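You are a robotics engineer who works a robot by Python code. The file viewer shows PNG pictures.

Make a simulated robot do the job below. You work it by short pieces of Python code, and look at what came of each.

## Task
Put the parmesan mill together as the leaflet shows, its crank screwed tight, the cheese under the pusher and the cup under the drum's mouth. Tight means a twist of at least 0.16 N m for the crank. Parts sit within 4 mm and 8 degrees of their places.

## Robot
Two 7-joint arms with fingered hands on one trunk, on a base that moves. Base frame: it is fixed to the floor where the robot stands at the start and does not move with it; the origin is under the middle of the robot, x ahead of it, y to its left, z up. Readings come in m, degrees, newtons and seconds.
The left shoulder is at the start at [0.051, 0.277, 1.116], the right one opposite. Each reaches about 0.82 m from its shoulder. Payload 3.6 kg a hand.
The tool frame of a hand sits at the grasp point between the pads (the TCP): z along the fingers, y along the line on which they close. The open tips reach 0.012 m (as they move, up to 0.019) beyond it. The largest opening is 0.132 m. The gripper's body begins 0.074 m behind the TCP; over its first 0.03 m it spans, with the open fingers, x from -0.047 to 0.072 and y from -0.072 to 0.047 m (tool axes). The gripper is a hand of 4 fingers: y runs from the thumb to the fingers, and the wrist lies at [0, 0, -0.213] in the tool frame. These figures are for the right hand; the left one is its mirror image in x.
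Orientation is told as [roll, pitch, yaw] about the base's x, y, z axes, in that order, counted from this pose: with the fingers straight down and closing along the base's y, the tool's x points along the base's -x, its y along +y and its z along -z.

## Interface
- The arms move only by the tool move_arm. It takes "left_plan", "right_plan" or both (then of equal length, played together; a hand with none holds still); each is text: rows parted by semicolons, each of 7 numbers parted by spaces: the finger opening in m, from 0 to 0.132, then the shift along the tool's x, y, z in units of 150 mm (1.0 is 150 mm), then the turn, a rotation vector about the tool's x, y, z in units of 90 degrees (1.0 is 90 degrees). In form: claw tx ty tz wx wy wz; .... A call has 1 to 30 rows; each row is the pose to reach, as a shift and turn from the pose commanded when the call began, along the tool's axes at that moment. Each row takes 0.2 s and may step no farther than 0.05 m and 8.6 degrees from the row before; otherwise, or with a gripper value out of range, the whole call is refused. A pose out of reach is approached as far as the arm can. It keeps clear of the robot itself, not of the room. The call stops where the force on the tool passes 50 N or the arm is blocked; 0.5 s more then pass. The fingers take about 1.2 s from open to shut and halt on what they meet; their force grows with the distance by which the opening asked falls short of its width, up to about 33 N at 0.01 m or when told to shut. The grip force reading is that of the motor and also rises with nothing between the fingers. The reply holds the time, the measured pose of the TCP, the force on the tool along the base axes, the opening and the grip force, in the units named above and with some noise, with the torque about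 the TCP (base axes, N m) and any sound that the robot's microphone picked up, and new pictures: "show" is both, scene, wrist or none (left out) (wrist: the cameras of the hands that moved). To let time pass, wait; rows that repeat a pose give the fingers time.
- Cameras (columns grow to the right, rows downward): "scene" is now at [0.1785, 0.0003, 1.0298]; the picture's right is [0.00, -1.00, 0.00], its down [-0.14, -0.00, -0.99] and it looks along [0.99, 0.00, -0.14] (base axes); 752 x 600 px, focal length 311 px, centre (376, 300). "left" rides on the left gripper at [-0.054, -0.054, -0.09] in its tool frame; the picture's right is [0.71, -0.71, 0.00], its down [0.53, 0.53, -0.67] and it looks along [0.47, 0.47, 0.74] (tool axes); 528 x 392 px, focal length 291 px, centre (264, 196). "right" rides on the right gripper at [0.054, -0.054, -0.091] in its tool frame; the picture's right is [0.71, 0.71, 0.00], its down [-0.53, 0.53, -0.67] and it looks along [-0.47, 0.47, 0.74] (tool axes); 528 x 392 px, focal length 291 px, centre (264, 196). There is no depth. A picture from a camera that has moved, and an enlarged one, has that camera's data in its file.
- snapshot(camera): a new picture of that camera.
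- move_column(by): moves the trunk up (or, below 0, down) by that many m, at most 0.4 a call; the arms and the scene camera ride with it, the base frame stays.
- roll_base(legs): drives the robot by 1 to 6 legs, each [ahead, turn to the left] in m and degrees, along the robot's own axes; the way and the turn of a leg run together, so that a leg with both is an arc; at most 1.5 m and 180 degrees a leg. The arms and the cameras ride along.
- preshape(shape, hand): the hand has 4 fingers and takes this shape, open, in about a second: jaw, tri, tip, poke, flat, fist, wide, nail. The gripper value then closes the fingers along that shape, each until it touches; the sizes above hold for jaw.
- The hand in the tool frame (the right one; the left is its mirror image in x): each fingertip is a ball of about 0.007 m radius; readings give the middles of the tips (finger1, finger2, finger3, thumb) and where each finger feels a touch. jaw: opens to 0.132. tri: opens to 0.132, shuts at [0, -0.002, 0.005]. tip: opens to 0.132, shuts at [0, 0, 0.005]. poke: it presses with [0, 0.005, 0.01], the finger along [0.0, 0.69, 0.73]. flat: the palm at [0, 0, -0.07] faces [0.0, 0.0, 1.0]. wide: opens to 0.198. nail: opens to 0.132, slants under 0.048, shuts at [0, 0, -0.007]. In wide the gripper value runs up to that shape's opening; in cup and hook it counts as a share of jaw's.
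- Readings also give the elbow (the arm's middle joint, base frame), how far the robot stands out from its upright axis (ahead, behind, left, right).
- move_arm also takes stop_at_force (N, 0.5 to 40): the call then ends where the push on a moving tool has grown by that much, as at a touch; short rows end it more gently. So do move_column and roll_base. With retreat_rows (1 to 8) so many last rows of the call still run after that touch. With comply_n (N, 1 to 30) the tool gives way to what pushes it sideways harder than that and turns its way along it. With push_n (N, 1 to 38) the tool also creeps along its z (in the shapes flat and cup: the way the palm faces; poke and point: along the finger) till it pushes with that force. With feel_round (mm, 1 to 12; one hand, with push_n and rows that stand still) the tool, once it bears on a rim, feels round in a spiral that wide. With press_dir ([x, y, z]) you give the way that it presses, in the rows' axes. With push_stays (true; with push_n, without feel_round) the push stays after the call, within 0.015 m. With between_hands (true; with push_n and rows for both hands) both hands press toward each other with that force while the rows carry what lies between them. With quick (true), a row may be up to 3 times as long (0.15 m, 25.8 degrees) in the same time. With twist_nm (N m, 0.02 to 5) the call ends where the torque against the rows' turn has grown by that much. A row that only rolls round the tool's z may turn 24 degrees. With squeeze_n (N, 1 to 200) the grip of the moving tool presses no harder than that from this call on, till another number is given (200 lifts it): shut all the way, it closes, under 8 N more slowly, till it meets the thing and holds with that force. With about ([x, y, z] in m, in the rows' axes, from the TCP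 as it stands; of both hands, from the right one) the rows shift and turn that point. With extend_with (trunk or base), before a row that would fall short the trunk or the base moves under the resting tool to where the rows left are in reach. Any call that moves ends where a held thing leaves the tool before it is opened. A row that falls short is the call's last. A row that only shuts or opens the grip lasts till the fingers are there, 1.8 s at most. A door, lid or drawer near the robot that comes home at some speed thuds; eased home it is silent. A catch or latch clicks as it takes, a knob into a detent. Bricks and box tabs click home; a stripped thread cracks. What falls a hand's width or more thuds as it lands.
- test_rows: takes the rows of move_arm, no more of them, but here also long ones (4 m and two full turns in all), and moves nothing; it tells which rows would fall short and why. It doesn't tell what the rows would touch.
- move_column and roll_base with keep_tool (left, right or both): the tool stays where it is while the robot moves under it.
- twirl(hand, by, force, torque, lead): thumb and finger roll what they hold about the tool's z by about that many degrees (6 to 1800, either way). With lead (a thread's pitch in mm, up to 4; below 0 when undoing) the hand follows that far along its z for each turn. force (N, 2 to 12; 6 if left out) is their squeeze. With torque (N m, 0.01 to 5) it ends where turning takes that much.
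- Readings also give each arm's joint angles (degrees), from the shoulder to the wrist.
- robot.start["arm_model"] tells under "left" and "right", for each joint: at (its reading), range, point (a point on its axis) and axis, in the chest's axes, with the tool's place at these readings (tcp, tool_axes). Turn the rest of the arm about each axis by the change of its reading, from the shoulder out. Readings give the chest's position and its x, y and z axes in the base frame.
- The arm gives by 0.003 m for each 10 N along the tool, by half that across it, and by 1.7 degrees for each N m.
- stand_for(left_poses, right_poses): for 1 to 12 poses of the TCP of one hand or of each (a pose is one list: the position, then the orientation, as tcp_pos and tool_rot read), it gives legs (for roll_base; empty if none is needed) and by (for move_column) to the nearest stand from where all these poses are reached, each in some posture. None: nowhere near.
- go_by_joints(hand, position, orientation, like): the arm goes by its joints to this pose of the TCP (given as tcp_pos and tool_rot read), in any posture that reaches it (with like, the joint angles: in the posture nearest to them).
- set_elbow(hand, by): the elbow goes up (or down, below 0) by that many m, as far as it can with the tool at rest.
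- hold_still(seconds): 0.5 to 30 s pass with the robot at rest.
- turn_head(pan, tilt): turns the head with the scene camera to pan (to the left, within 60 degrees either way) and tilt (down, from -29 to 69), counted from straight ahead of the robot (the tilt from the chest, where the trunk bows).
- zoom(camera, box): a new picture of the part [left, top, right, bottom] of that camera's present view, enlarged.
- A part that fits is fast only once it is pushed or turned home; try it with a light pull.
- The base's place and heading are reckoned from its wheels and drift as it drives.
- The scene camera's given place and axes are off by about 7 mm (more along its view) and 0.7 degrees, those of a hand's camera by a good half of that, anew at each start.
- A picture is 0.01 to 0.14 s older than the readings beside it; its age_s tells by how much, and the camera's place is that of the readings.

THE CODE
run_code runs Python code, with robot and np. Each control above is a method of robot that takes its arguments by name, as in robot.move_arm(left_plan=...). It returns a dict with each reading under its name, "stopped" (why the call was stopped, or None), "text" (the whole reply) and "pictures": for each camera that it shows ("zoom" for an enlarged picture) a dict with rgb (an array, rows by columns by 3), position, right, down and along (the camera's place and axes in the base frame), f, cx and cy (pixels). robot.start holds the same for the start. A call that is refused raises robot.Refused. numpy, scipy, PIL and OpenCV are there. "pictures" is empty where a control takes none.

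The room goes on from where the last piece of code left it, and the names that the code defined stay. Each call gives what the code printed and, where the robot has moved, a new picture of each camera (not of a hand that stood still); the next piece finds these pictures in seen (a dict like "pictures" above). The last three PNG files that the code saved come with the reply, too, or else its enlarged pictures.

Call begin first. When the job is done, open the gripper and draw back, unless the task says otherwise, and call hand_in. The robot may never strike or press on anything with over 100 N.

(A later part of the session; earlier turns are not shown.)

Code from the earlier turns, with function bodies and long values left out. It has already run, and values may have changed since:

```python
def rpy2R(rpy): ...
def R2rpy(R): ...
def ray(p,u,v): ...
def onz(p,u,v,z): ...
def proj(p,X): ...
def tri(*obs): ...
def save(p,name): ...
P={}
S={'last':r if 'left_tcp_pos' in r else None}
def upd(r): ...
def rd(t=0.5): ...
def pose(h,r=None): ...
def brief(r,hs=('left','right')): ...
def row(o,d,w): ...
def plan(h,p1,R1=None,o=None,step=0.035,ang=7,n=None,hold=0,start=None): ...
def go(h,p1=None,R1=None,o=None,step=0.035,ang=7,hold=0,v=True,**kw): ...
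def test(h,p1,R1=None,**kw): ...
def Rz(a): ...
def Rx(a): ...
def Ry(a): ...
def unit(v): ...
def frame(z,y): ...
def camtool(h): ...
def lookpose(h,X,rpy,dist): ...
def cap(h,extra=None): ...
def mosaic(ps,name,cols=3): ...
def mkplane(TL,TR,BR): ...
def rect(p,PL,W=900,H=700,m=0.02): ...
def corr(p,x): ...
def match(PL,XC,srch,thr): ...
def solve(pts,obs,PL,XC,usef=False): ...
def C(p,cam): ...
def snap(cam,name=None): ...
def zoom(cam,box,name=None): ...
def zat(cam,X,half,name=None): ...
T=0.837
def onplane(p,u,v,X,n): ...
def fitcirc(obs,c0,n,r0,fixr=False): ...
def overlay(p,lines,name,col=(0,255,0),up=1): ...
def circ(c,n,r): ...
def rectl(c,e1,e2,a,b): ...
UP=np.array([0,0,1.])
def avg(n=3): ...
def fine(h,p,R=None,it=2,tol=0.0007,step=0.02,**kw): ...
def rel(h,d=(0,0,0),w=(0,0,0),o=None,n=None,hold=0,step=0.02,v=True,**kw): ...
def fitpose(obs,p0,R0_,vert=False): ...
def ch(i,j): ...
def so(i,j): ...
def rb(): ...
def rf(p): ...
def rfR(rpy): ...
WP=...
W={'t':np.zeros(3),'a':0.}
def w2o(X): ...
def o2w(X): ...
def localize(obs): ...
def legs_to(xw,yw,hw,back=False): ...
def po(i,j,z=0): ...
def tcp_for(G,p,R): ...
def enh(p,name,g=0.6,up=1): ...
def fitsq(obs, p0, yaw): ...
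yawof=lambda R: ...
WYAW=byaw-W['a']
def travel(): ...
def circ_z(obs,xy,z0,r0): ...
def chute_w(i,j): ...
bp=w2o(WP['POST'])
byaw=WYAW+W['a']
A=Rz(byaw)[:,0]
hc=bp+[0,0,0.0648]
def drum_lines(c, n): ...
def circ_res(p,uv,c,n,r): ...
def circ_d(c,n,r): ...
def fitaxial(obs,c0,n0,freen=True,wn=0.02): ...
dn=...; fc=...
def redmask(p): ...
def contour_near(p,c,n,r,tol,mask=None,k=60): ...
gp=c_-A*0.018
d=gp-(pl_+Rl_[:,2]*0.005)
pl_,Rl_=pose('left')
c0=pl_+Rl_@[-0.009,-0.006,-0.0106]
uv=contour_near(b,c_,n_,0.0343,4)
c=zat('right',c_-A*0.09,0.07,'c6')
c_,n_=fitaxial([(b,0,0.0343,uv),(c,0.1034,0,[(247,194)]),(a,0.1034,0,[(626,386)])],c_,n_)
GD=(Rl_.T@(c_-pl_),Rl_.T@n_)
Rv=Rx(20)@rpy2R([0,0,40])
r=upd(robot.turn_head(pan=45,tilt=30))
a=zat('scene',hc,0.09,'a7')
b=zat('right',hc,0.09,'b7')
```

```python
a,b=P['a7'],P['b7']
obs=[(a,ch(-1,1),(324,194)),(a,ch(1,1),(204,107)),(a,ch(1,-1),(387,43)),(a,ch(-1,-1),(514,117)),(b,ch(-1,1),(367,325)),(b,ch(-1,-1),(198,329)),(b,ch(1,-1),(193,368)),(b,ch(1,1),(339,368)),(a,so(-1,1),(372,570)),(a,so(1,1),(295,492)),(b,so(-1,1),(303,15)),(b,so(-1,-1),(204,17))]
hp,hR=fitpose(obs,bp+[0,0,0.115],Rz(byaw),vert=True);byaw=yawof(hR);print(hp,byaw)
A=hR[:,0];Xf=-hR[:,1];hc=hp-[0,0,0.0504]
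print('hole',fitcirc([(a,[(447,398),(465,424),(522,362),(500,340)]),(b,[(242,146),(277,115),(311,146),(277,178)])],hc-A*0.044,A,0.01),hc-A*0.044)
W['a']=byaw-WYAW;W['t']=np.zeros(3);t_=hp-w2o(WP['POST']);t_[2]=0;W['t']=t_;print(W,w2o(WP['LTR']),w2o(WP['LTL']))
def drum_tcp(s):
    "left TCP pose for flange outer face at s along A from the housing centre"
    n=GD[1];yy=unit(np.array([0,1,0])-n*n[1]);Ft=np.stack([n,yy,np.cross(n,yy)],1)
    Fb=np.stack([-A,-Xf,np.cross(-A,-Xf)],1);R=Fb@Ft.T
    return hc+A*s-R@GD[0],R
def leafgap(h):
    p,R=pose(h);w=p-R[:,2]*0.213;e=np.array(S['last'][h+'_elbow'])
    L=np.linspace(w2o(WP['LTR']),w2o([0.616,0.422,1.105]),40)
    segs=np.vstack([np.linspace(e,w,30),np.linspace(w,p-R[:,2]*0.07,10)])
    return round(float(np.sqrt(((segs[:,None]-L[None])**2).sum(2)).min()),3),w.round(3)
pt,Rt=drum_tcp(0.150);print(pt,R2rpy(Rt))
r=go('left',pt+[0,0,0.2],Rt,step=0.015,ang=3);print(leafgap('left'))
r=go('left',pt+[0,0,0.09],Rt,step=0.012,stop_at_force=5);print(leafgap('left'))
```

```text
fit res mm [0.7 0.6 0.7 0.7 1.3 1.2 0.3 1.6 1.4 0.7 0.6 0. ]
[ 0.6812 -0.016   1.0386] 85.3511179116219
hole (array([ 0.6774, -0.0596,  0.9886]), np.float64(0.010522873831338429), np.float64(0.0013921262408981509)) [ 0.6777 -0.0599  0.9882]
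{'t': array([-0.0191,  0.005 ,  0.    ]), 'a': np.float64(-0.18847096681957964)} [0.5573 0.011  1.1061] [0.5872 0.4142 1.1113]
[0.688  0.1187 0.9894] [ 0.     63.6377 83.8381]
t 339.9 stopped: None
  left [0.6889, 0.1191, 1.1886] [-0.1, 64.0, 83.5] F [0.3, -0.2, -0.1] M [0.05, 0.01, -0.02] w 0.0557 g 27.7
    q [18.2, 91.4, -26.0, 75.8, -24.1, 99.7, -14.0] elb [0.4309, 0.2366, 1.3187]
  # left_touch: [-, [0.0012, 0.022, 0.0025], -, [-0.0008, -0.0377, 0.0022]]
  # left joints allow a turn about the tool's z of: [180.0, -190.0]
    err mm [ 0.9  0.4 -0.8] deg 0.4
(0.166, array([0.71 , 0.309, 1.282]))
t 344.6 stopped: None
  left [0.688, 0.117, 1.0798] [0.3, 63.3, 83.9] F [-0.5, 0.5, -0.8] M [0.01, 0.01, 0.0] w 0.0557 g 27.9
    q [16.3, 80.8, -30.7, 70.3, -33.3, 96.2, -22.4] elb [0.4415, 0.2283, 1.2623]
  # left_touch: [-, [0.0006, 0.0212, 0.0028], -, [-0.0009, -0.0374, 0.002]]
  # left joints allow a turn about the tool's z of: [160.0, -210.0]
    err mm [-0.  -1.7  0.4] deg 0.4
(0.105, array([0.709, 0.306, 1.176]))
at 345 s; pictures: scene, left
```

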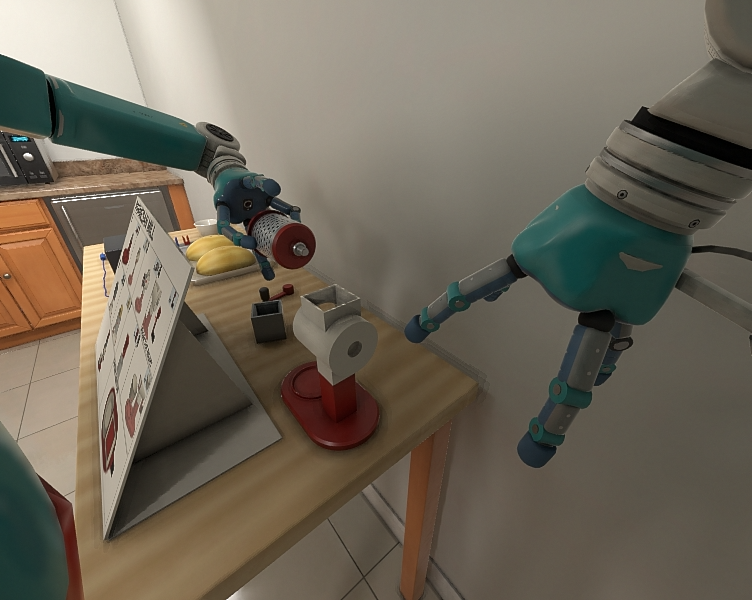

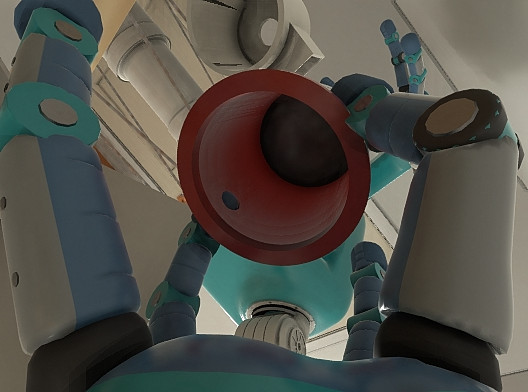

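```python
r=upd(robot.set_elbow(hand='left',by=0.15));brief(r,('left',));print(leafgap('left'),r['chest position'],r['trunk travel left (down, up)'])
r=upd(robot.move_column(by=0.05,keep_tool='both'));brief(r,('left',));print(leafgap('left'),r['chest position'])
```

```text
t 347.5 stopped: None
  left [0.6899, 0.1172, 1.0806] [-0.1, 63.2, 83.9] F [-0.2, -0.2, -0.9] M [0.0, 0.04, 0.04] w 0.0557 g 28.1
    q [86.5, 81.8, -146.1, 70.2, 11.6, 89.3, -57.5] elb [0.535, 0.1932, 1.3804]
  # left_touch: [-, [-0.0001, 0.0217, 0.0031], -, [-0.0002, -0.0372, 0.0022]]
  # left hand out of reach, approached as far as the arm can: row 1
(0.122, array([0.71 , 0.306, 1.177])) [0.3412, -0.3523, 1.3119] [-0.589, 0.087]
t 348.9 stopped: None
  left [0.6882, 0.1181, 1.0784] [0.3, 63.4, 84.4] F [0.3, -0.1, -0.8] M [0.03, 0.0, -0.04] w 0.0557 g 28.0
    q [76.0, 75.6, -143.8, 64.1, 16.7, 89.1, -62.8] elb [0.5562, 0.1905, 1.3908]
  # left_touch: [-, [-0.0003, 0.0229, 0.0034], -, [-0.0009, -0.0389, 0.0019]]
(0.12, array([0.708, 0.308, 1.174])) [0.3397, -0.3514, 1.3625]
at 349 s; pictures: scene
```

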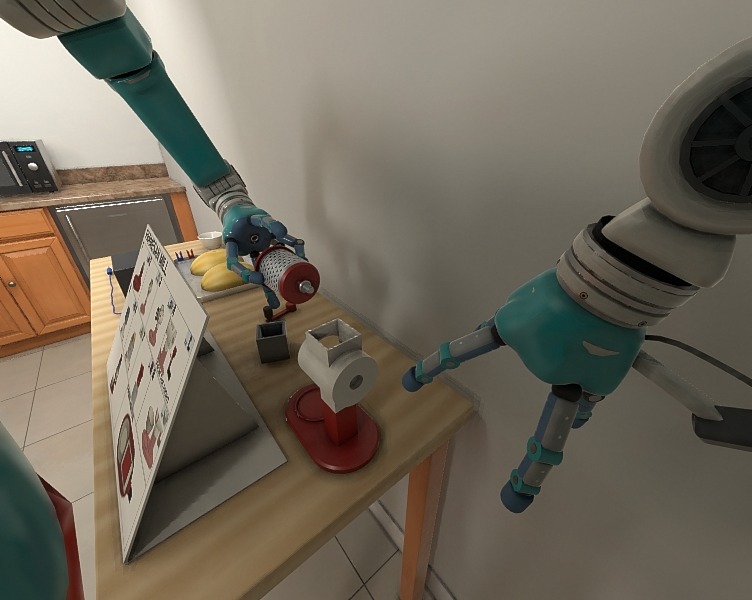

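```python
r=go('left',pt+[0,0,0.04],Rt,step=0.012,stop_at_force=5,v=False);g=leafgap('left');print(g,r['stopped'],r['left_elbow'])
if g[0]>0.08 and not r['stopped']:
    r=go('left',pt,Rt,step=0.01,stop_at_force=5);print(leafgap('left'))
rd();pl_,Rl_=pose('left')
b=zoom('left',[130,40,410,280],'b6')
c0=pl_+Rl_@GD[0];uv=contour_near(b,c0,-A,0.0343,16)
c_,n_=fitaxial([(b,0,0.0343,uv)],c0,-A);uv=contour_near(b,c_,n_,0.0343,4);c_,n_=fitaxial([(b,0,0.0343,uv)],c_,n_);print(c_,n_,Rl_.T@(c_-pl_),Rl_.T@n_)
a=zat('scene',hc+A*0.06,0.1,'a8');c=zat('right',hc+A*0.06,0.08,'c8')
HL=[circ(hc+A*0.0385,A,0.0353),circ(hc-A*0.044,A,0.0353),circ(hc-A*0.044,A,0.0104)]
overlay(a,drum_lines(c_,n_)+HL,'a');overlay(c,drum_lines(c_,n_)+HL,'c')
```

```text
(0.112, array([0.708, 0.307, 1.125])) None [0.5565, 0.1862, 1.3409]
t 353.3 stopped: None
  left [0.6874, 0.1202, 0.9896] [-0.8, 63.9, 83.1] F [-0.7, 0.0, -0.6] M [0.05, 0.01, 0.01] w 0.0557 g 28.2
    q [52.5, 65.4, -122.5, 43.7, 12.7, 93.2, -62.8] elb [0.553, 0.1772, 1.29]
  # left_touch: [-, [-0.0005, 0.0226, 0.0039], -, [-0.0005, -0.0384, 0.003]]
  # left joints allow a turn about the tool's z of: [120.0, -240.0]
    err mm [-0.6  1.5  0.2] deg 0.4
(0.087, array([0.707, 0.31 , 1.083]))
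rms mm 0.6 max 2.77
rms mm 0.23 max 1.39
[0.6956 0.1354 0.9882] [-0.1029 -0.9942  0.0328] [-0.0083 -0.0068 -0.0137] [ 0.4691 -0.0048  0.8831]
at 354 s; pictures: scene, left, a.png, c.png
```

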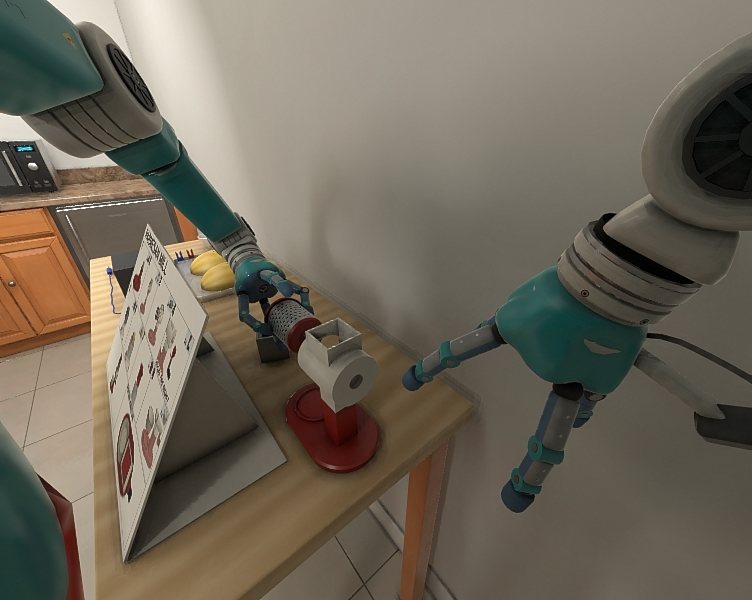

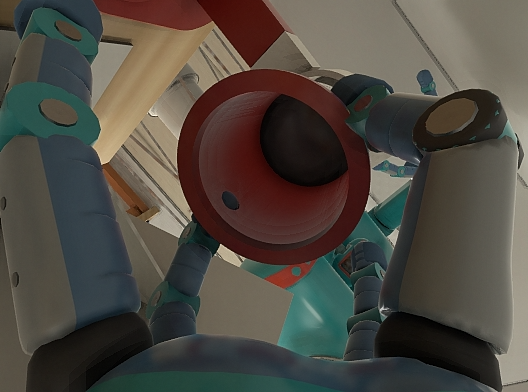

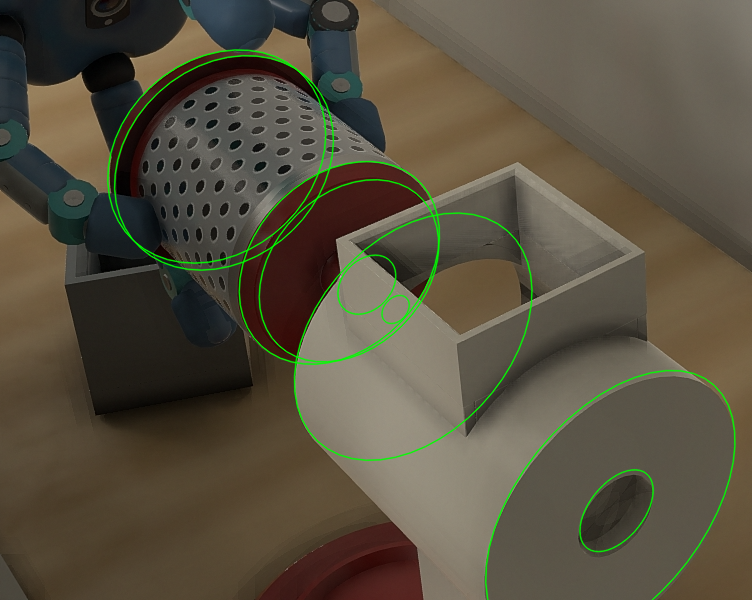

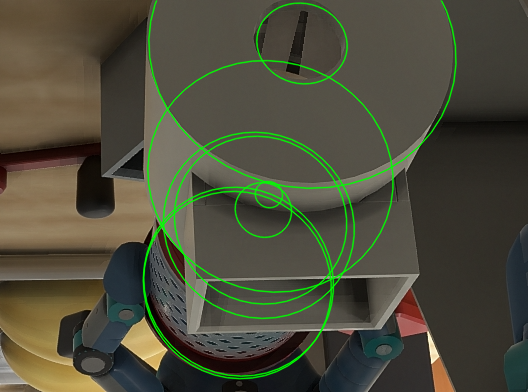

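```python
GD=(Rl_.T@(c_-pl_),Rl_.T@n_)
pt,Rt=drum_tcp(0.126)
fine('left',pt,Rt,it=2,step=0.006,stop_at_force=4)
def sdepth():
    p,R=pose('left');c=p+R@GD[0];d=c-hc;return np.round(np.array([d@A,d@Xf,d[2]])*1000,1)
print(sdepth())
r=rel('left',-A*0.025,step=0.002,stop_at_force=3);print(sdepth(),leafgap('left'))
if not r['stopped']:
    r=rel('left',-A*0.022,step=0.002,stop_at_force=3);print(sdepth(),leafgap('left'))
a=zat('scene',hc+A*0.04+[0,0,0.02],0.1,'a8')
```

```text
left at [0.6833 0.0949 0.9905] err [-0.   0.7  1.4] deg 0.25 F [-0.07, 0.07, -0.88] M [0.013, -0.007, -0.003] w 0.0546
[126.7  -0.1   1.5]
t 362.1 stopped: None
  left [0.6818, 0.0705, 0.9888] [-0.2, 62.0, 84.9] F [-1.0, -1.0, -0.6] M [-0.05, -0.01, 0.0] w 0.0546 g 27.8
    q [58.3, 71.8, -122.7, 65.1, 9.8, 76.5, -61.4] elb [0.5454, 0.1896, 1.3294]
  # left_touch: [-, [-0.0005, 0.023, 0.0039], -, [0.0003, -0.0373, 0.0032]]
  # left joints allow a turn about the tool's z of: [120.0, -240.0]
[102.2   0.4  -0.2] (0.09, array([0.698, 0.258, 1.089]))
t 364.7 stopped: None
  left [0.6796, 0.0488, 0.9891] [-0.2, 61.8, 84.9] F [-0.5, 0.9, -1.1] M [0.02, -0.03, -0.02] w 0.0546 g 28.1
    q [59.6, 72.7, -122.3, 71.1, 9.2, 71.5, -60.8] elb [0.5476, 0.1881, 1.3403]
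  # left_touch: [-, [0.0, 0.0227, 0.0041], -, [-0.0011, -0.0376, 0.0032]]
  # left joints allow a turn about the tool's z of: [130.0, -240.0]
[80.4 -0.   0.1] (0.093, array([0.696, 0.236, 1.09 ]))
at 365 s; pictures: scene, left, 404_zoom.png
```

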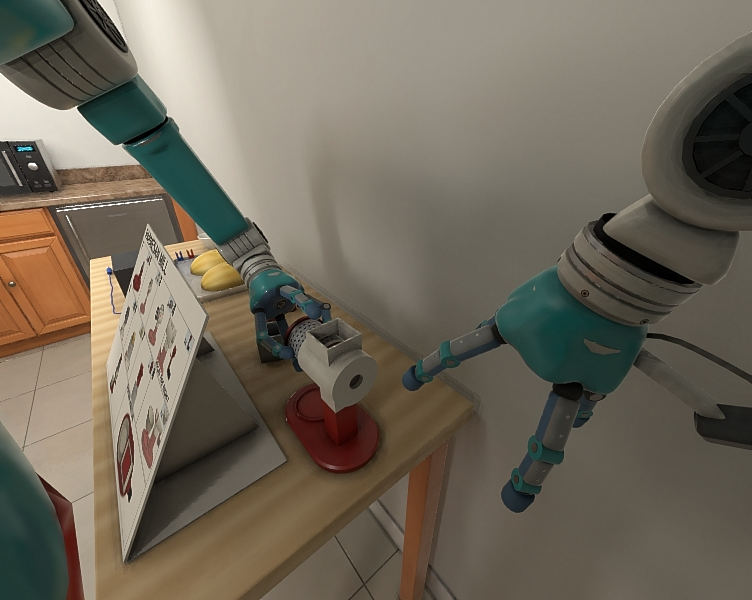

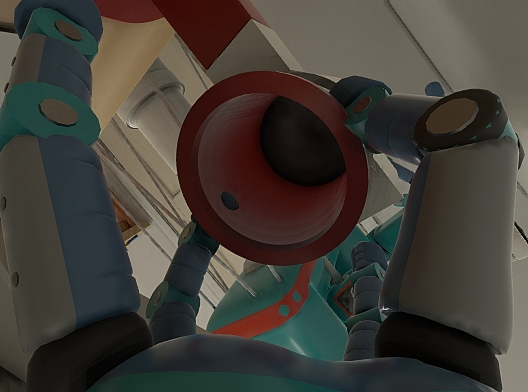

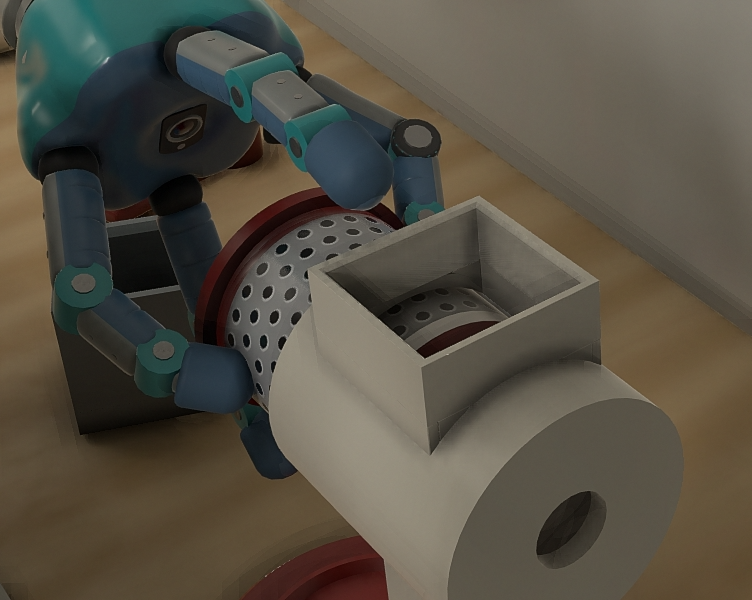

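```python
r=rel('left',-A*0.013,step=0.001,stop_at_force=2.5);print(sdepth())
r=rel('left',o=0.088,hold=3,v=False)
r=rel('left',A*0.036,step=0.004,stop_at_force=3)
rd();pl_,Rl_=pose('left')
b=zoom('left',[130,0,410,208],'b6')
c0=hc+A*0.068;uv=contour_near(b,c0,-A,0.0343,14)
c_,n_=fitaxial([(b,0,0.0343,uv)],c0,-A,freen=False);d=c_-hc;print(d@A,d@Xf,d[2])
overlay(b,[circ(c_,n_,0.0343)],'b')
a=zat('scene',hc+A*0.04+[0,0,0.02],0.1,'a8');overlay(a,[circ(c_,n_,0.0343)],'a')
```

```text
t 367.5 stopped: None
  left [0.6789, 0.035, 0.9902] [-0.2, 61.8, 84.9] F [-0.3, -0.6, -1.1] M [0.01, -0.03, -0.02] w 0.0546 g 28.1
    q [60.3, 73.1, -122.0, 74.1, 9.0, 68.9, -60.4] elb [0.5507, 0.1889, 1.3412]
  # left_touch: [-, [0.0005, 0.0231, 0.0035], -, [0.0001, -0.0369, 0.0025]]
  # left joints allow a turn about the tool's z of: [130.0, -240.0]
[66.6  0.4  1.2]
t 371.7 stopped: None
  left [0.6819, 0.0723, 0.9903] [-0.2, 62.0, 84.9] F [0.0, 0.0, 0.3] M [0.0, -0.03, 0.0] w 0.0887 g 0.1
    q [57.4, 72.2, -120.9, 65.2, 8.7, 76.4, -60.8] elb [0.5457, 0.1888, 1.3296]
  # left joints allow a turn about the tool's z of: [120.0, -240.0]
rms mm 0.3 max 1.6
0.06546653494049108 -0.0007262356535688521 -0.0005944041690457702
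at 372 s; pictures: scene, left, b.png, a.png
```

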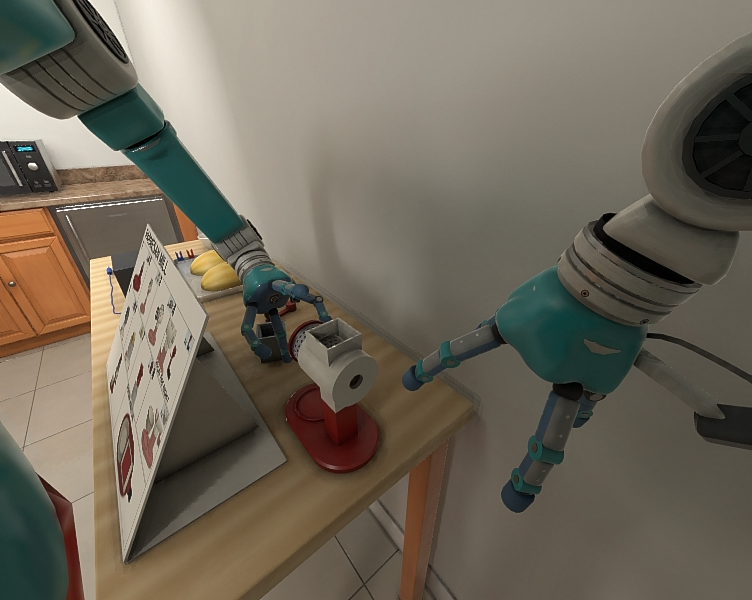

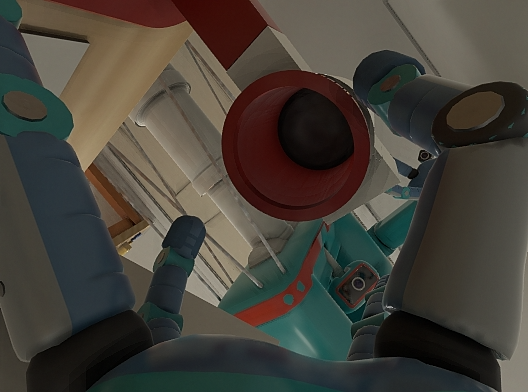

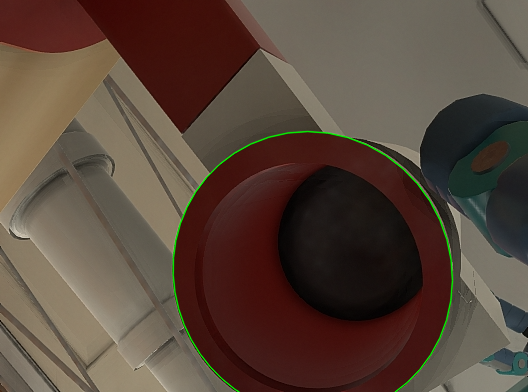

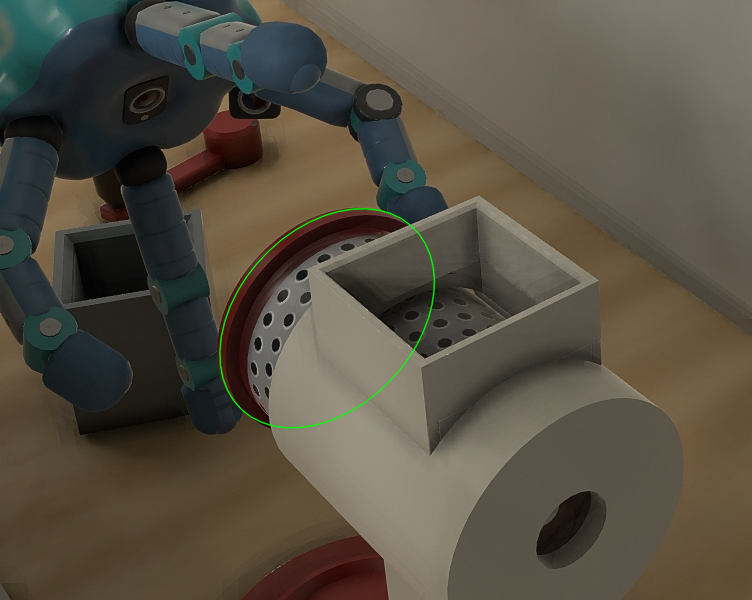

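```python
def tipc(h='left'):
    p,R=pose(h);d=p+R[:,2]*0.005-hc;return np.round(np.array([d@A,d@Xf,d[2]])*1000,1)
t=tipc();print(t)
rel('left',-Xf*t[1]/1000-UP*t[2]/1000+A*0.003,o=0.049,hold=3,v=False);print(tipc(),S['last']['left_fingertips'])
r=rel('left',-A*0.022,step=0.0015,stop_at_force=3);print(tipc())
if not r['stopped']:
    r=rel('left',-A*0.016,step=0.001,stop_at_force=3);print(tipc())
a=zat('scene',hc+A*0.0+[0,0,-0.03],0.14,'a9');overlay(a,HL+[circ(hc+A*0.0435,A,0.0343)],'a')
```

```text
[84.1 -6.3  0.1]
[85.6 -0.9 -0.7] [[-0.0936, -0.0006, -0.0084], [0.0001, 0.0262, 0.0041], [0.0945, -0.0003, -0.0066], [0.0004, -0.029, 0.0047]]
t 376.7 stopped: None
  left [0.6866, 0.0526, 0.9894] [-0.2, 62.0, 84.9] F [0.4, 0.4, 0.1] M [0.0, -0.01, -0.04] w 0.0491 g 0.0
    q [58.5, 72.1, -120.1, 68.6, 8.2, 73.0, -59.4] elb [0.5467, 0.1884, 1.3315]
  # left joints allow a turn about the tool's z of: [130.0, -240.0]
[64.4 -0.2 -1.1]
t 380.2 stopped: None
  left [0.6849, 0.0376, 0.9894] [-0.2, 62.0, 85.0] F [0.1, 2.7, -0.6] M [0.03, -0.02, -0.05] w 0.049 g 0.0
    q [60.9, 72.4, -122.5, 72.8, 9.4, 69.8, -60.0] elb [0.5515, 0.1877, 1.3396]
  # left_touch: [-, [0.0034, 0.0309, 0.0131], -, -]
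  # left joints allow a turn about the tool's z of: [130.0, -240.0]
[49.3 -0.7 -1.1]
at 380 s; pictures: scene, left, a.png
```

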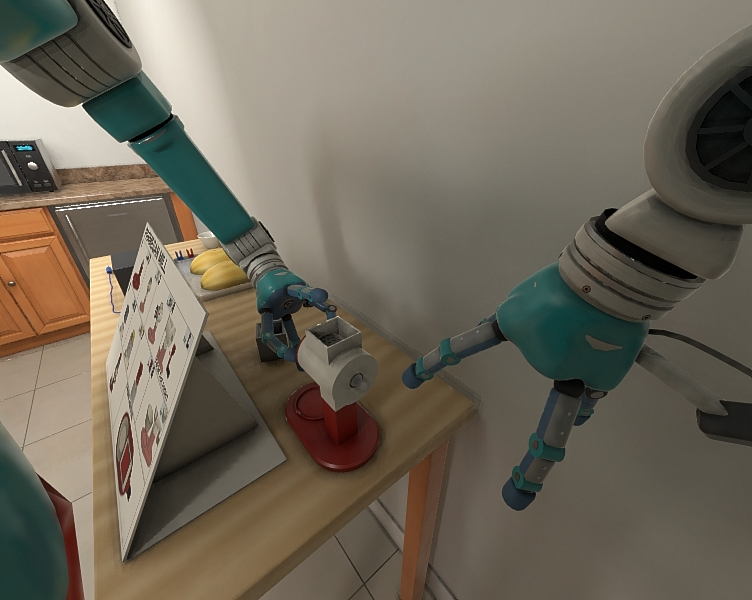

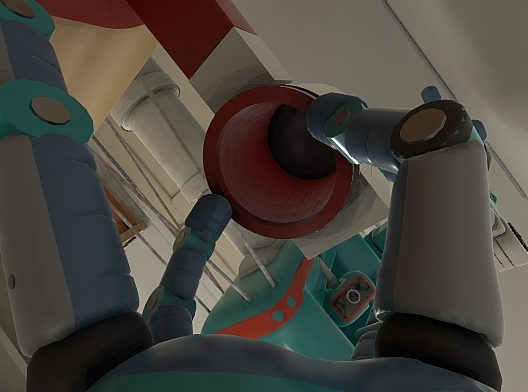

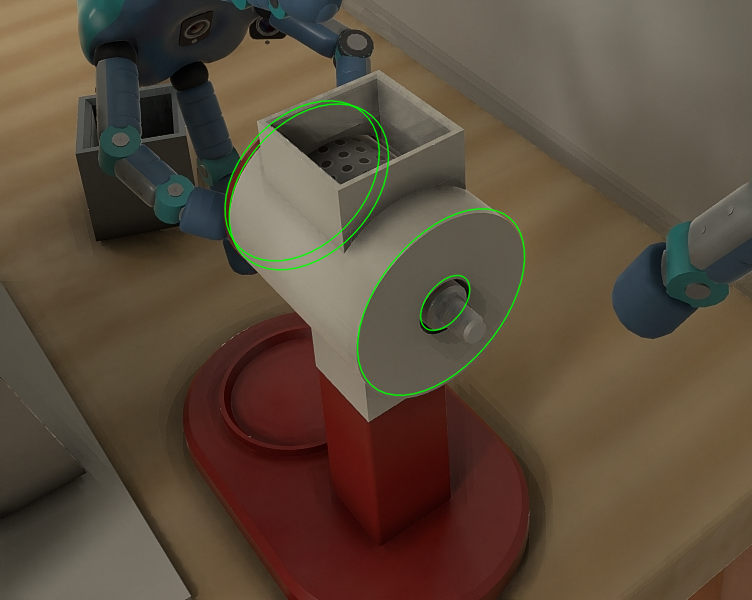

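```python
b=zoom('left',[170,60,400,260],'b6')
r=rd();print(r['left_mean force'],r['left_fingertips'])
r=rel('left',-A*0.003,step=0.0005,stop_at_force=4);print(tipc())
r=rd();print(r['left_mean force'],r['left_fingertips'])
b=zoom('left',[170,60,400,260],'b6')
a=zat('scene',hc+A*0.0+[0,0,-0.03],0.14,'a9');overlay(a,HL,'a')
```

```text
[-0.09, 2.28, -0.44] [[-0.0916, 0.0002, -0.0064], [0.0005, 0.0313, 0.006], [0.0956, 0.0, -0.0091], [-0.0002, -0.0303, 0.0047]]
t 382.5 stopped: stopped in row 7 (left hand): the force on the tool changed by as much as was asked; the commanded pose now lies on the row's line, as far along as the tool got
  left [0.685, 0.0376, 0.9898] [-0.3, 61.8, 84.5] F [0.1, 2.8, -0.3] M [0.01, 0.02, -0.1] w 0.0485 g 0.2
    q [61.1, 72.4, -122.5, 72.8, 9.1, 69.9, -59.8] elb [0.5515, 0.1877, 1.3396]
  # left_touch: [-, [0.0037, 0.0314, 0.0123], -, -]
  # left joints allow a turn about the tool's z of: [130.0, -240.0]
  # stopped in row 7 (left hand): the force on the tool changed by as much as was asked; the commanded pose now lies on the row's line, as far along as the tool got
[49.4 -0.6 -0.7]
[0.48, 3.07, 0.18] [[-0.0916, 0.0002, -0.0064], [0.0005, 0.0313, 0.006], [0.0956, 0.0, -0.0091], [-0.0002, -0.0303, 0.0047]]
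at 383 s; pictures: scene, a.png
```

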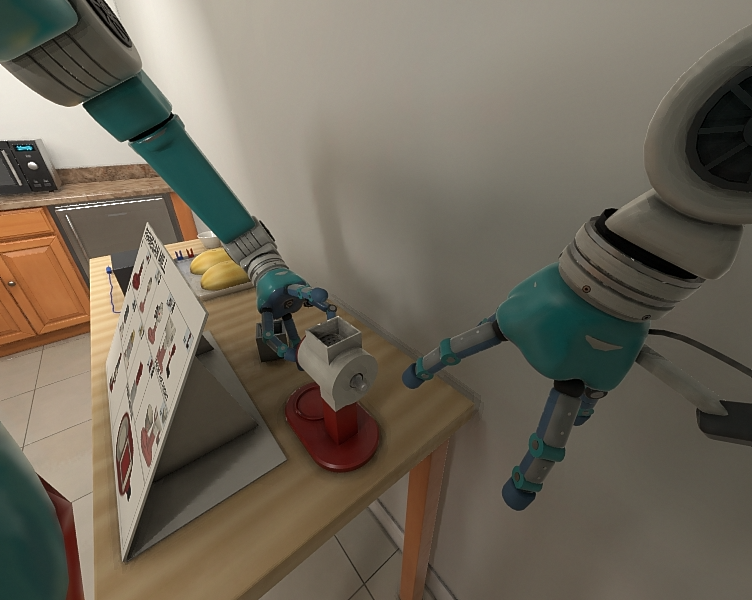

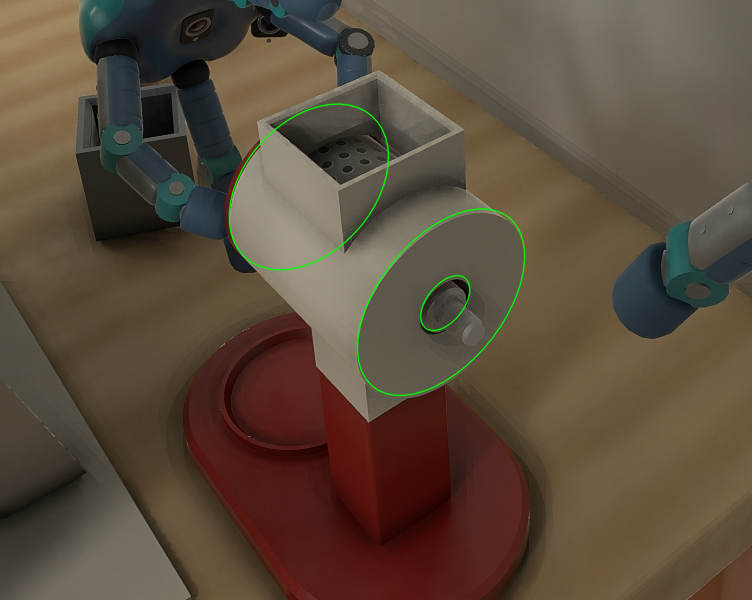

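```python
r=rel('left',A*0.03,step=0.004,v=False);rd()
b=zoom('left',[170,20,400,200],'b6')
c0=hc+A*0.0435;uv=contour_near(b,c0,-A,0.0343,10)
c_,n_=fitaxial([(b,0,0.0343,uv)],c0,-A,freen=False);d=c_-hc;print(d@A,d@Xf,d[2])
overlay(b,[circ(c_,n_,0.0343),HL[0]],'b')
a=zat('scene',hc-A*0.05,0.05,'a10');c=zat('right',hc-A*0.05,0.05,'c10');enh(a,'a',0.8);enh(c,'c',0.8)
```

```text
rms mm 0.24 max 1.02
0.039984325286430714 -0.0015933353079152356 -0.001428400129775853
at 386 s; pictures: scene, left, b.png, a.png, c.png
```

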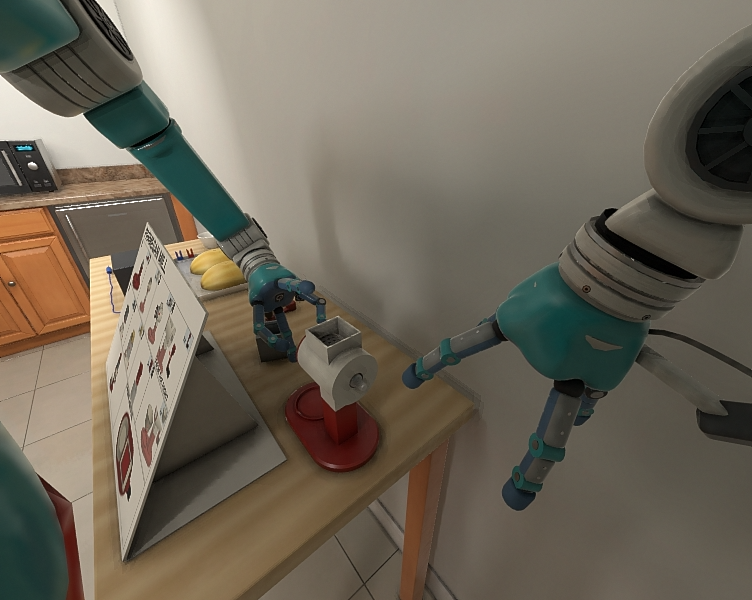

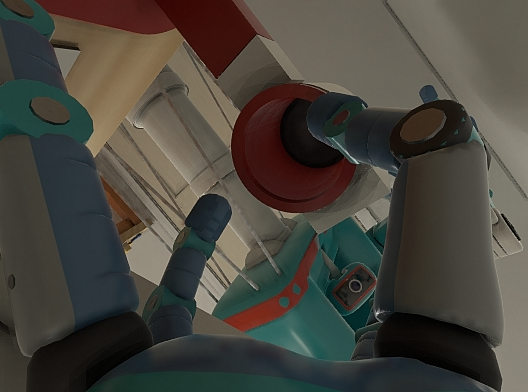

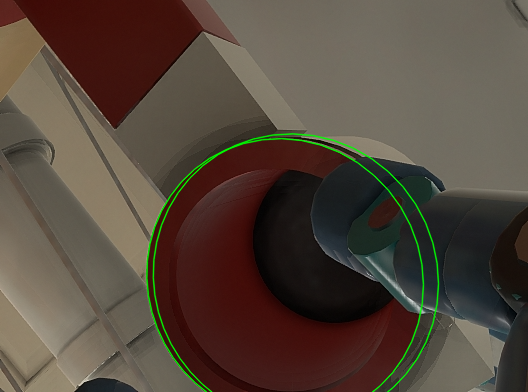

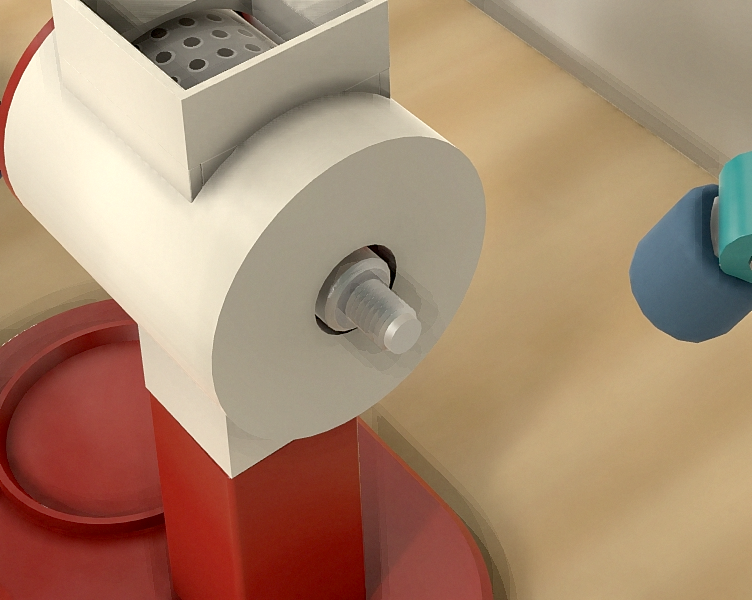

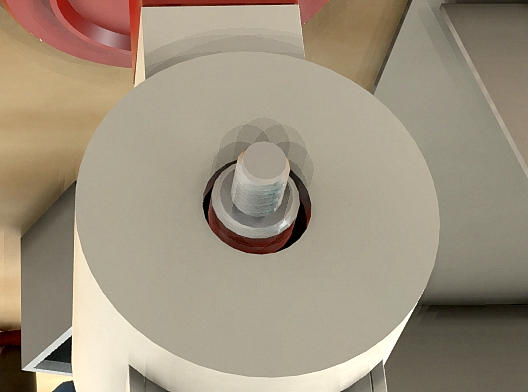

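```python
st,e=tri((P['a10'],404,335),(P['c10'],264,160));d=st-hc;print(st,e,d@A,d@Xf,d[2])
WP['HP']=o2w(hp)
r=rel('left',A*0.02+UP*0.03,step=0.01,v=False)
r=rel('left',UP*0.17,step=0.02,v=False);print(leafgap('left'))
go('right',rf([0.34,-0.1,1.2]),rfR([0,0,0]),v=False)
go('left',rf([0.38,0.24,1.23]),rfR([0,0,0]),step=0.03,o=0.09)
r=upd(robot.move_column(by=0.035))
go('right',rf([0.36,-0.14,1.28]),rfR([0,0,0]),v=False)
print(S['last']['stands out'],S['last']['left_tcp_pos'])
r=upd(robot.roll_base(legs=[[-0.32,0]]))
L=legs_to(0.19,0.58,40);print(L)
robot.turn_head(pan=-45,tilt=35)
r=upd(robot.roll_base(legs=L));brief(r);print(r['robot x, y, heading'],r['stands out'])
```

```text
[ 0.677  -0.0744  0.9846] [0.0001, 0.0001] -0.05849740053255731 0.00048038768477910065 -0.0035858195955444927
(0.168, array([0.705, 0.273, 1.289]))
t 394.7 stopped: None
  left [0.7232, -0.116, 1.2334] [0.1, -0.2, -0.7] F [0.4, 0.3, -0.2] M [-0.02, -0.03, -0.04] w 0.0883 g 0.1
    q [113.7, 70.9, -106.0, 121.5, -69.2, 70.2, -25.9] elb [0.5785, 0.1197, 1.5349]
  # left joints allow a turn about the tool's z of: [150.0, -210.0]
    err mm [0.4 1.6 3.4] deg 0.4
[0.481, 0.259, 0.567, 0.484] [0.7228, -0.1167, 1.2654]
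[[0, 81.53686028832226], [0.9389433528652583, 0], [0, -40.52533125514179]]
t 412.1 stopped: None
  left [0.3204, 1.026, 1.2643] [-0.1, -0.1, 39.4] F [0.3, -0.3, -0.3] M [0.01, 0.0, -0.02] w 0.0883 g 0.1
    q [84.4, 69.8, -69.0, 121.1, -78.3, 89.8, -20.1] elb [0.054, 1.1462, 1.4737]
  right [0.5423, 0.7169, 1.279] [-0.1, -0.1, 39.4] F [0.0, 0.1, -0.2] M [-0.03, 0.03, 0.01] w 0.1315 g 0.0
    q [83.7, 49.3, -59.7, 119.0, 99.4, -99.1, -2.6] elb [0.6857, 0.4723, 1.4434]
[0.1774, 0.6008, 39.1] [0.483, 0.258, 0.566, 0.484]
at 412 s; pictures: scene, right, left
```

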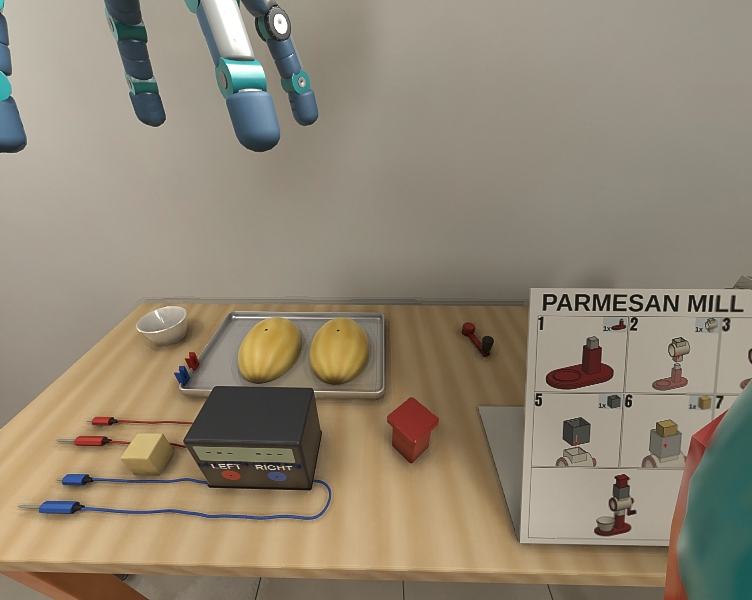

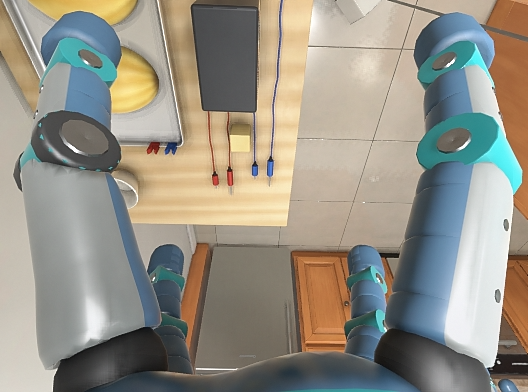

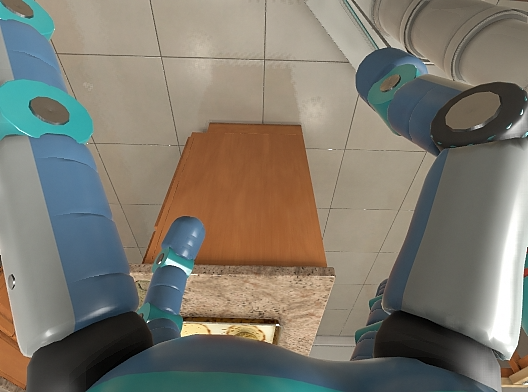

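```python
s=C(seen['scene'],'scene');hub=onz(s,468,326,0.857);kn=onz(s,488,340,0.88);print(hub,kn)
localize([(s,'LTL',(530,289)),(s,[0.8486,0.3673,0.857],(468,326)),(s,[0.7856,0.3641,0.878],(488,339))])
mid=(hub+kn)/2
go('right',[0.74,0.45,1.25],rpy2R([0,0,-70]),step=0.03,ang=7,v=False)
go('right',[mid[0]-0.02,mid[1]+0.06,1.0],rpy2R([0,0,-110]),step=0.025,ang=6,o=0.1);print(leafgap('right'));rd()
zat('right',mid,0.07,'k1')
go('right',[mid[0]-0.0,mid[1]-0.04,0.99],rpy2R([0,0,10]),step=0.025,ang=7);print(leafgap('right'));rd()
zat('right',mid,0.07,'k2');zat('scene',mid,0.07,'k3')
```

```text
[0.8482 0.3845 0.857 ] [0.7749 0.3741 0.88  ]
drift [-0.037   0.0928 -5.4159] res [ 0.7 -1.3  3.6  1.5 -4.6  0.5] robot in world [0.1655 0.526  0.    ] 44.51586443876084
t 418.4 stopped: None
  right [0.7881, 0.4392, 0.9989] [-0.5, -0.3, -109.8] F [-0.6, 0.2, -0.2] M [-0.03, 0.03, -0.01] w 0.0991 g 0.1
    q [40.9, 82.0, -72.5, 93.6, 85.3, -56.8, 80.6] elb [0.6529, 0.2444, 1.3733]
  # right joints allow a turn about the tool's z of: [90.0, -250.0]
    err mm [-3.4 -0.1 -1.1] deg 0.6
(0.174, array([0.79 , 0.44 , 1.212]))
t 422.9 stopped: None
  right [0.8108, 0.3399, 0.9887] [0.0, 0.2, 9.8] F [0.2, 0.0, -0.6] M [-0.03, 0.02, -0.01] w 0.0991 g 0.1
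    q [33.7, 88.4, -73.5, 85.4, 96.0, -49.0, -58.0] elb [0.6288, 0.2148, 1.3887]
  # right joints allow a turn about the tool's z of: [230.0, -110.0]
    err mm [-0.7  0.6 -1.3] deg 0.3
(0.213, array([0.812, 0.34 , 1.202]))
at 423 s; pictures: scene, right, 450_zoom.png, 454_zoom.png, 456_zoom.png
```

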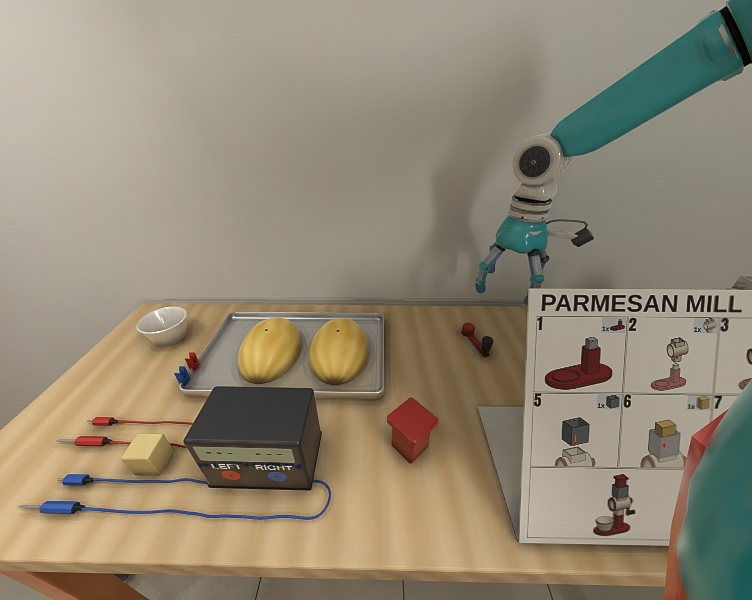

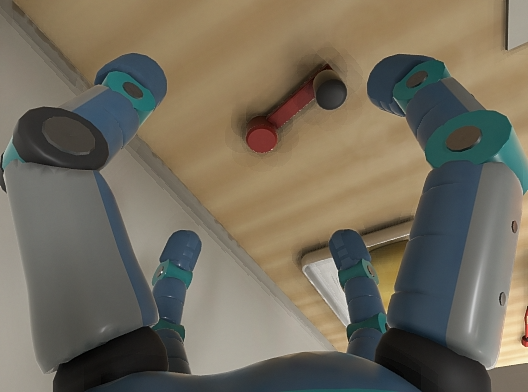

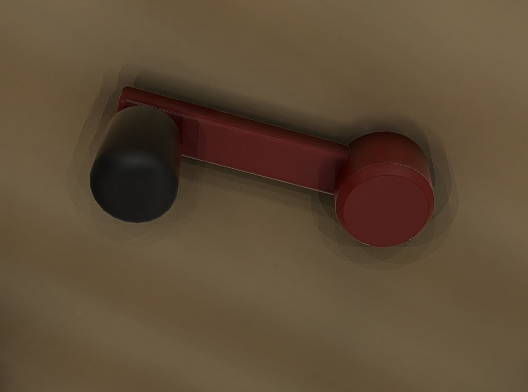

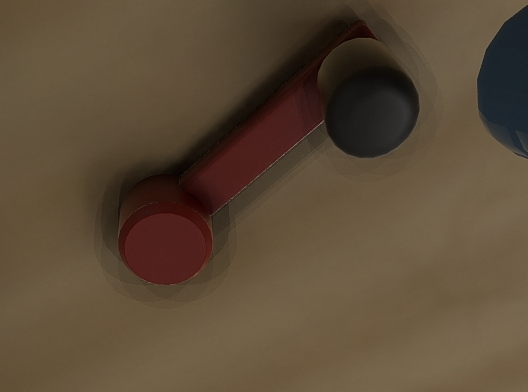

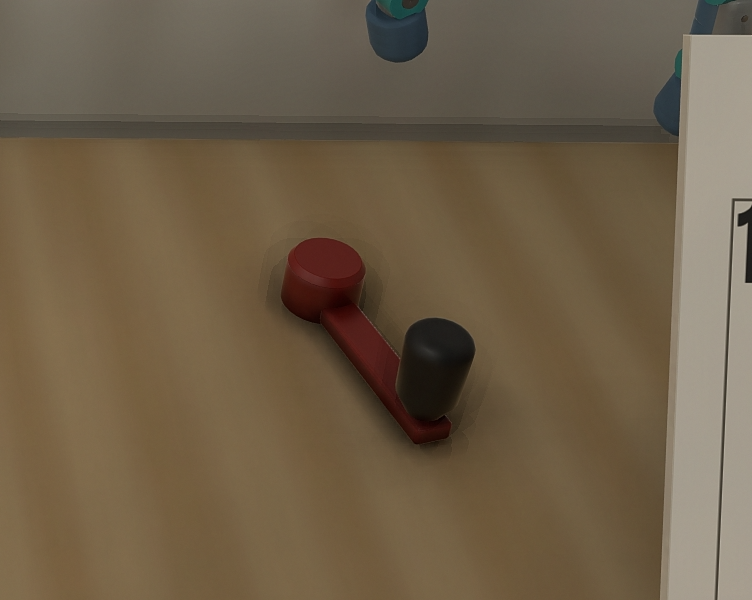

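```python
a,b,c=P['k1'],P['k2'],P['k3']
hub,e=tri((a,384.5,210),(b,165.5,249),(c,325,259));print('hub top',hub,e)
print('top face r',circ_z([(a,[(343,210),(384,175),(426,210),(384,246)]),(b,[(124,249),(165,213),(207,249),(165,285)])],hub[:2],0.857,0.011))
print('outer r',circ_z([(a,[(335,203),(384,162),(434,203)]),(b,[(118,243),(165,201),(213,243)])],hub[:2],0.855,0.012))
print('bottom',circ_z([(a,[(385,132),(420,150)]),(b,[(160,174),(130,190)]),(c,[(282,296),(305,319)])],hub[:2],0.84,0.012))
kn,e=tri((a,134,186),(b,374,118),(c,440,338));print('knob top',kn,e)
print('arm end top corners',tri((a,123,93),(c,418,432)),tri((b,362,25),(c,451,426)))
print('arm end bot',tri((a,125,87),(c,417,443)))
print('arm root',tri((a,348,153),(c,325,312)),tri((b,181,184),(c,357,305)))
print('knob r',np.linalg.norm(onz(a,90,178,0.875)-onz(a,179,178,0.875))/2)
print(np.linalg.norm((kn-hub)[:2]),np.degrees(np.arctan2(*(kn-hub)[[1,0]])))
print('table edge',onz(c,100,139,T),onz(c,600,142,T))
```

```text
hub top [0.8467 0.3831 0.8575] [0.0004, 0.0008, 0.0007]
top face r (array([0.8573, 0.012 ]), np.float64(0.0005))
outer r (array([0.8542, 0.0141]), np.float64(0.0005))
bottom (array([0.84  , 0.0147]), np.float64(0.0016))
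knob top [0.7781 0.3723 0.8782] [0.0009, 0.0007, 0.0009]
arm end top corners (array([0.7689, 0.3777, 0.8455]), [0.0009, 0.0009]) (array([0.7708, 0.3639, 0.8451]), [0.0004, 0.0004])
arm end bot (array([0.769 , 0.3768, 0.8402]), [0.0009, 0.0009])
arm root (array([0.833 , 0.3872, 0.8445]), [0.0013, 0.0013]) (array([0.8342, 0.3734, 0.8458]), [0.0004, 0.0004])
knob r 0.011362847911527092
0.06942875768030234 -171.05497636955243
table edge [0.9595 0.4371 0.837 ] [0.9351 0.2293 0.837 ]
at 423 s; pictures: none, as the robot has not moved
```

```python
Rk=rpy2R([0,0,-126.05])
go('right',[hub[0]-0.01,hub[1],0.96],Rk,o=0.05,step=0.02,ang=7,v=False)
fine('right',np.array([hub[0],hub[1],0.89]),Rk,it=2,step=0.01,stop_at_force=4)
p=zat('right',hub,0.05);overlay(p,[circ(hub,UP,0.012)],'a')
print(S['last']['right_fingertips'])
pr,Rr=pose('right');print(Rr.T@(onz(p,264,196,0.8575)-pr))
```

```text
right at [0.8477 0.3843 0.889 ] err [ 1.   1.2 -1. ] deg 0.21 F [-0.0, 0.03, 0.1] M [0.003, 0.007, -0.01] w 0.0494
[[0.0321, 0.0009, 0.0049], [0.0002, 0.031, 0.0052], [-0.0318, 0.0, 0.0052], [-0.0004, -0.0321, 0.0047]]
[-0.0015 -0.0003  0.0315]
at 436 s; pictures: scene, right, a.png
```

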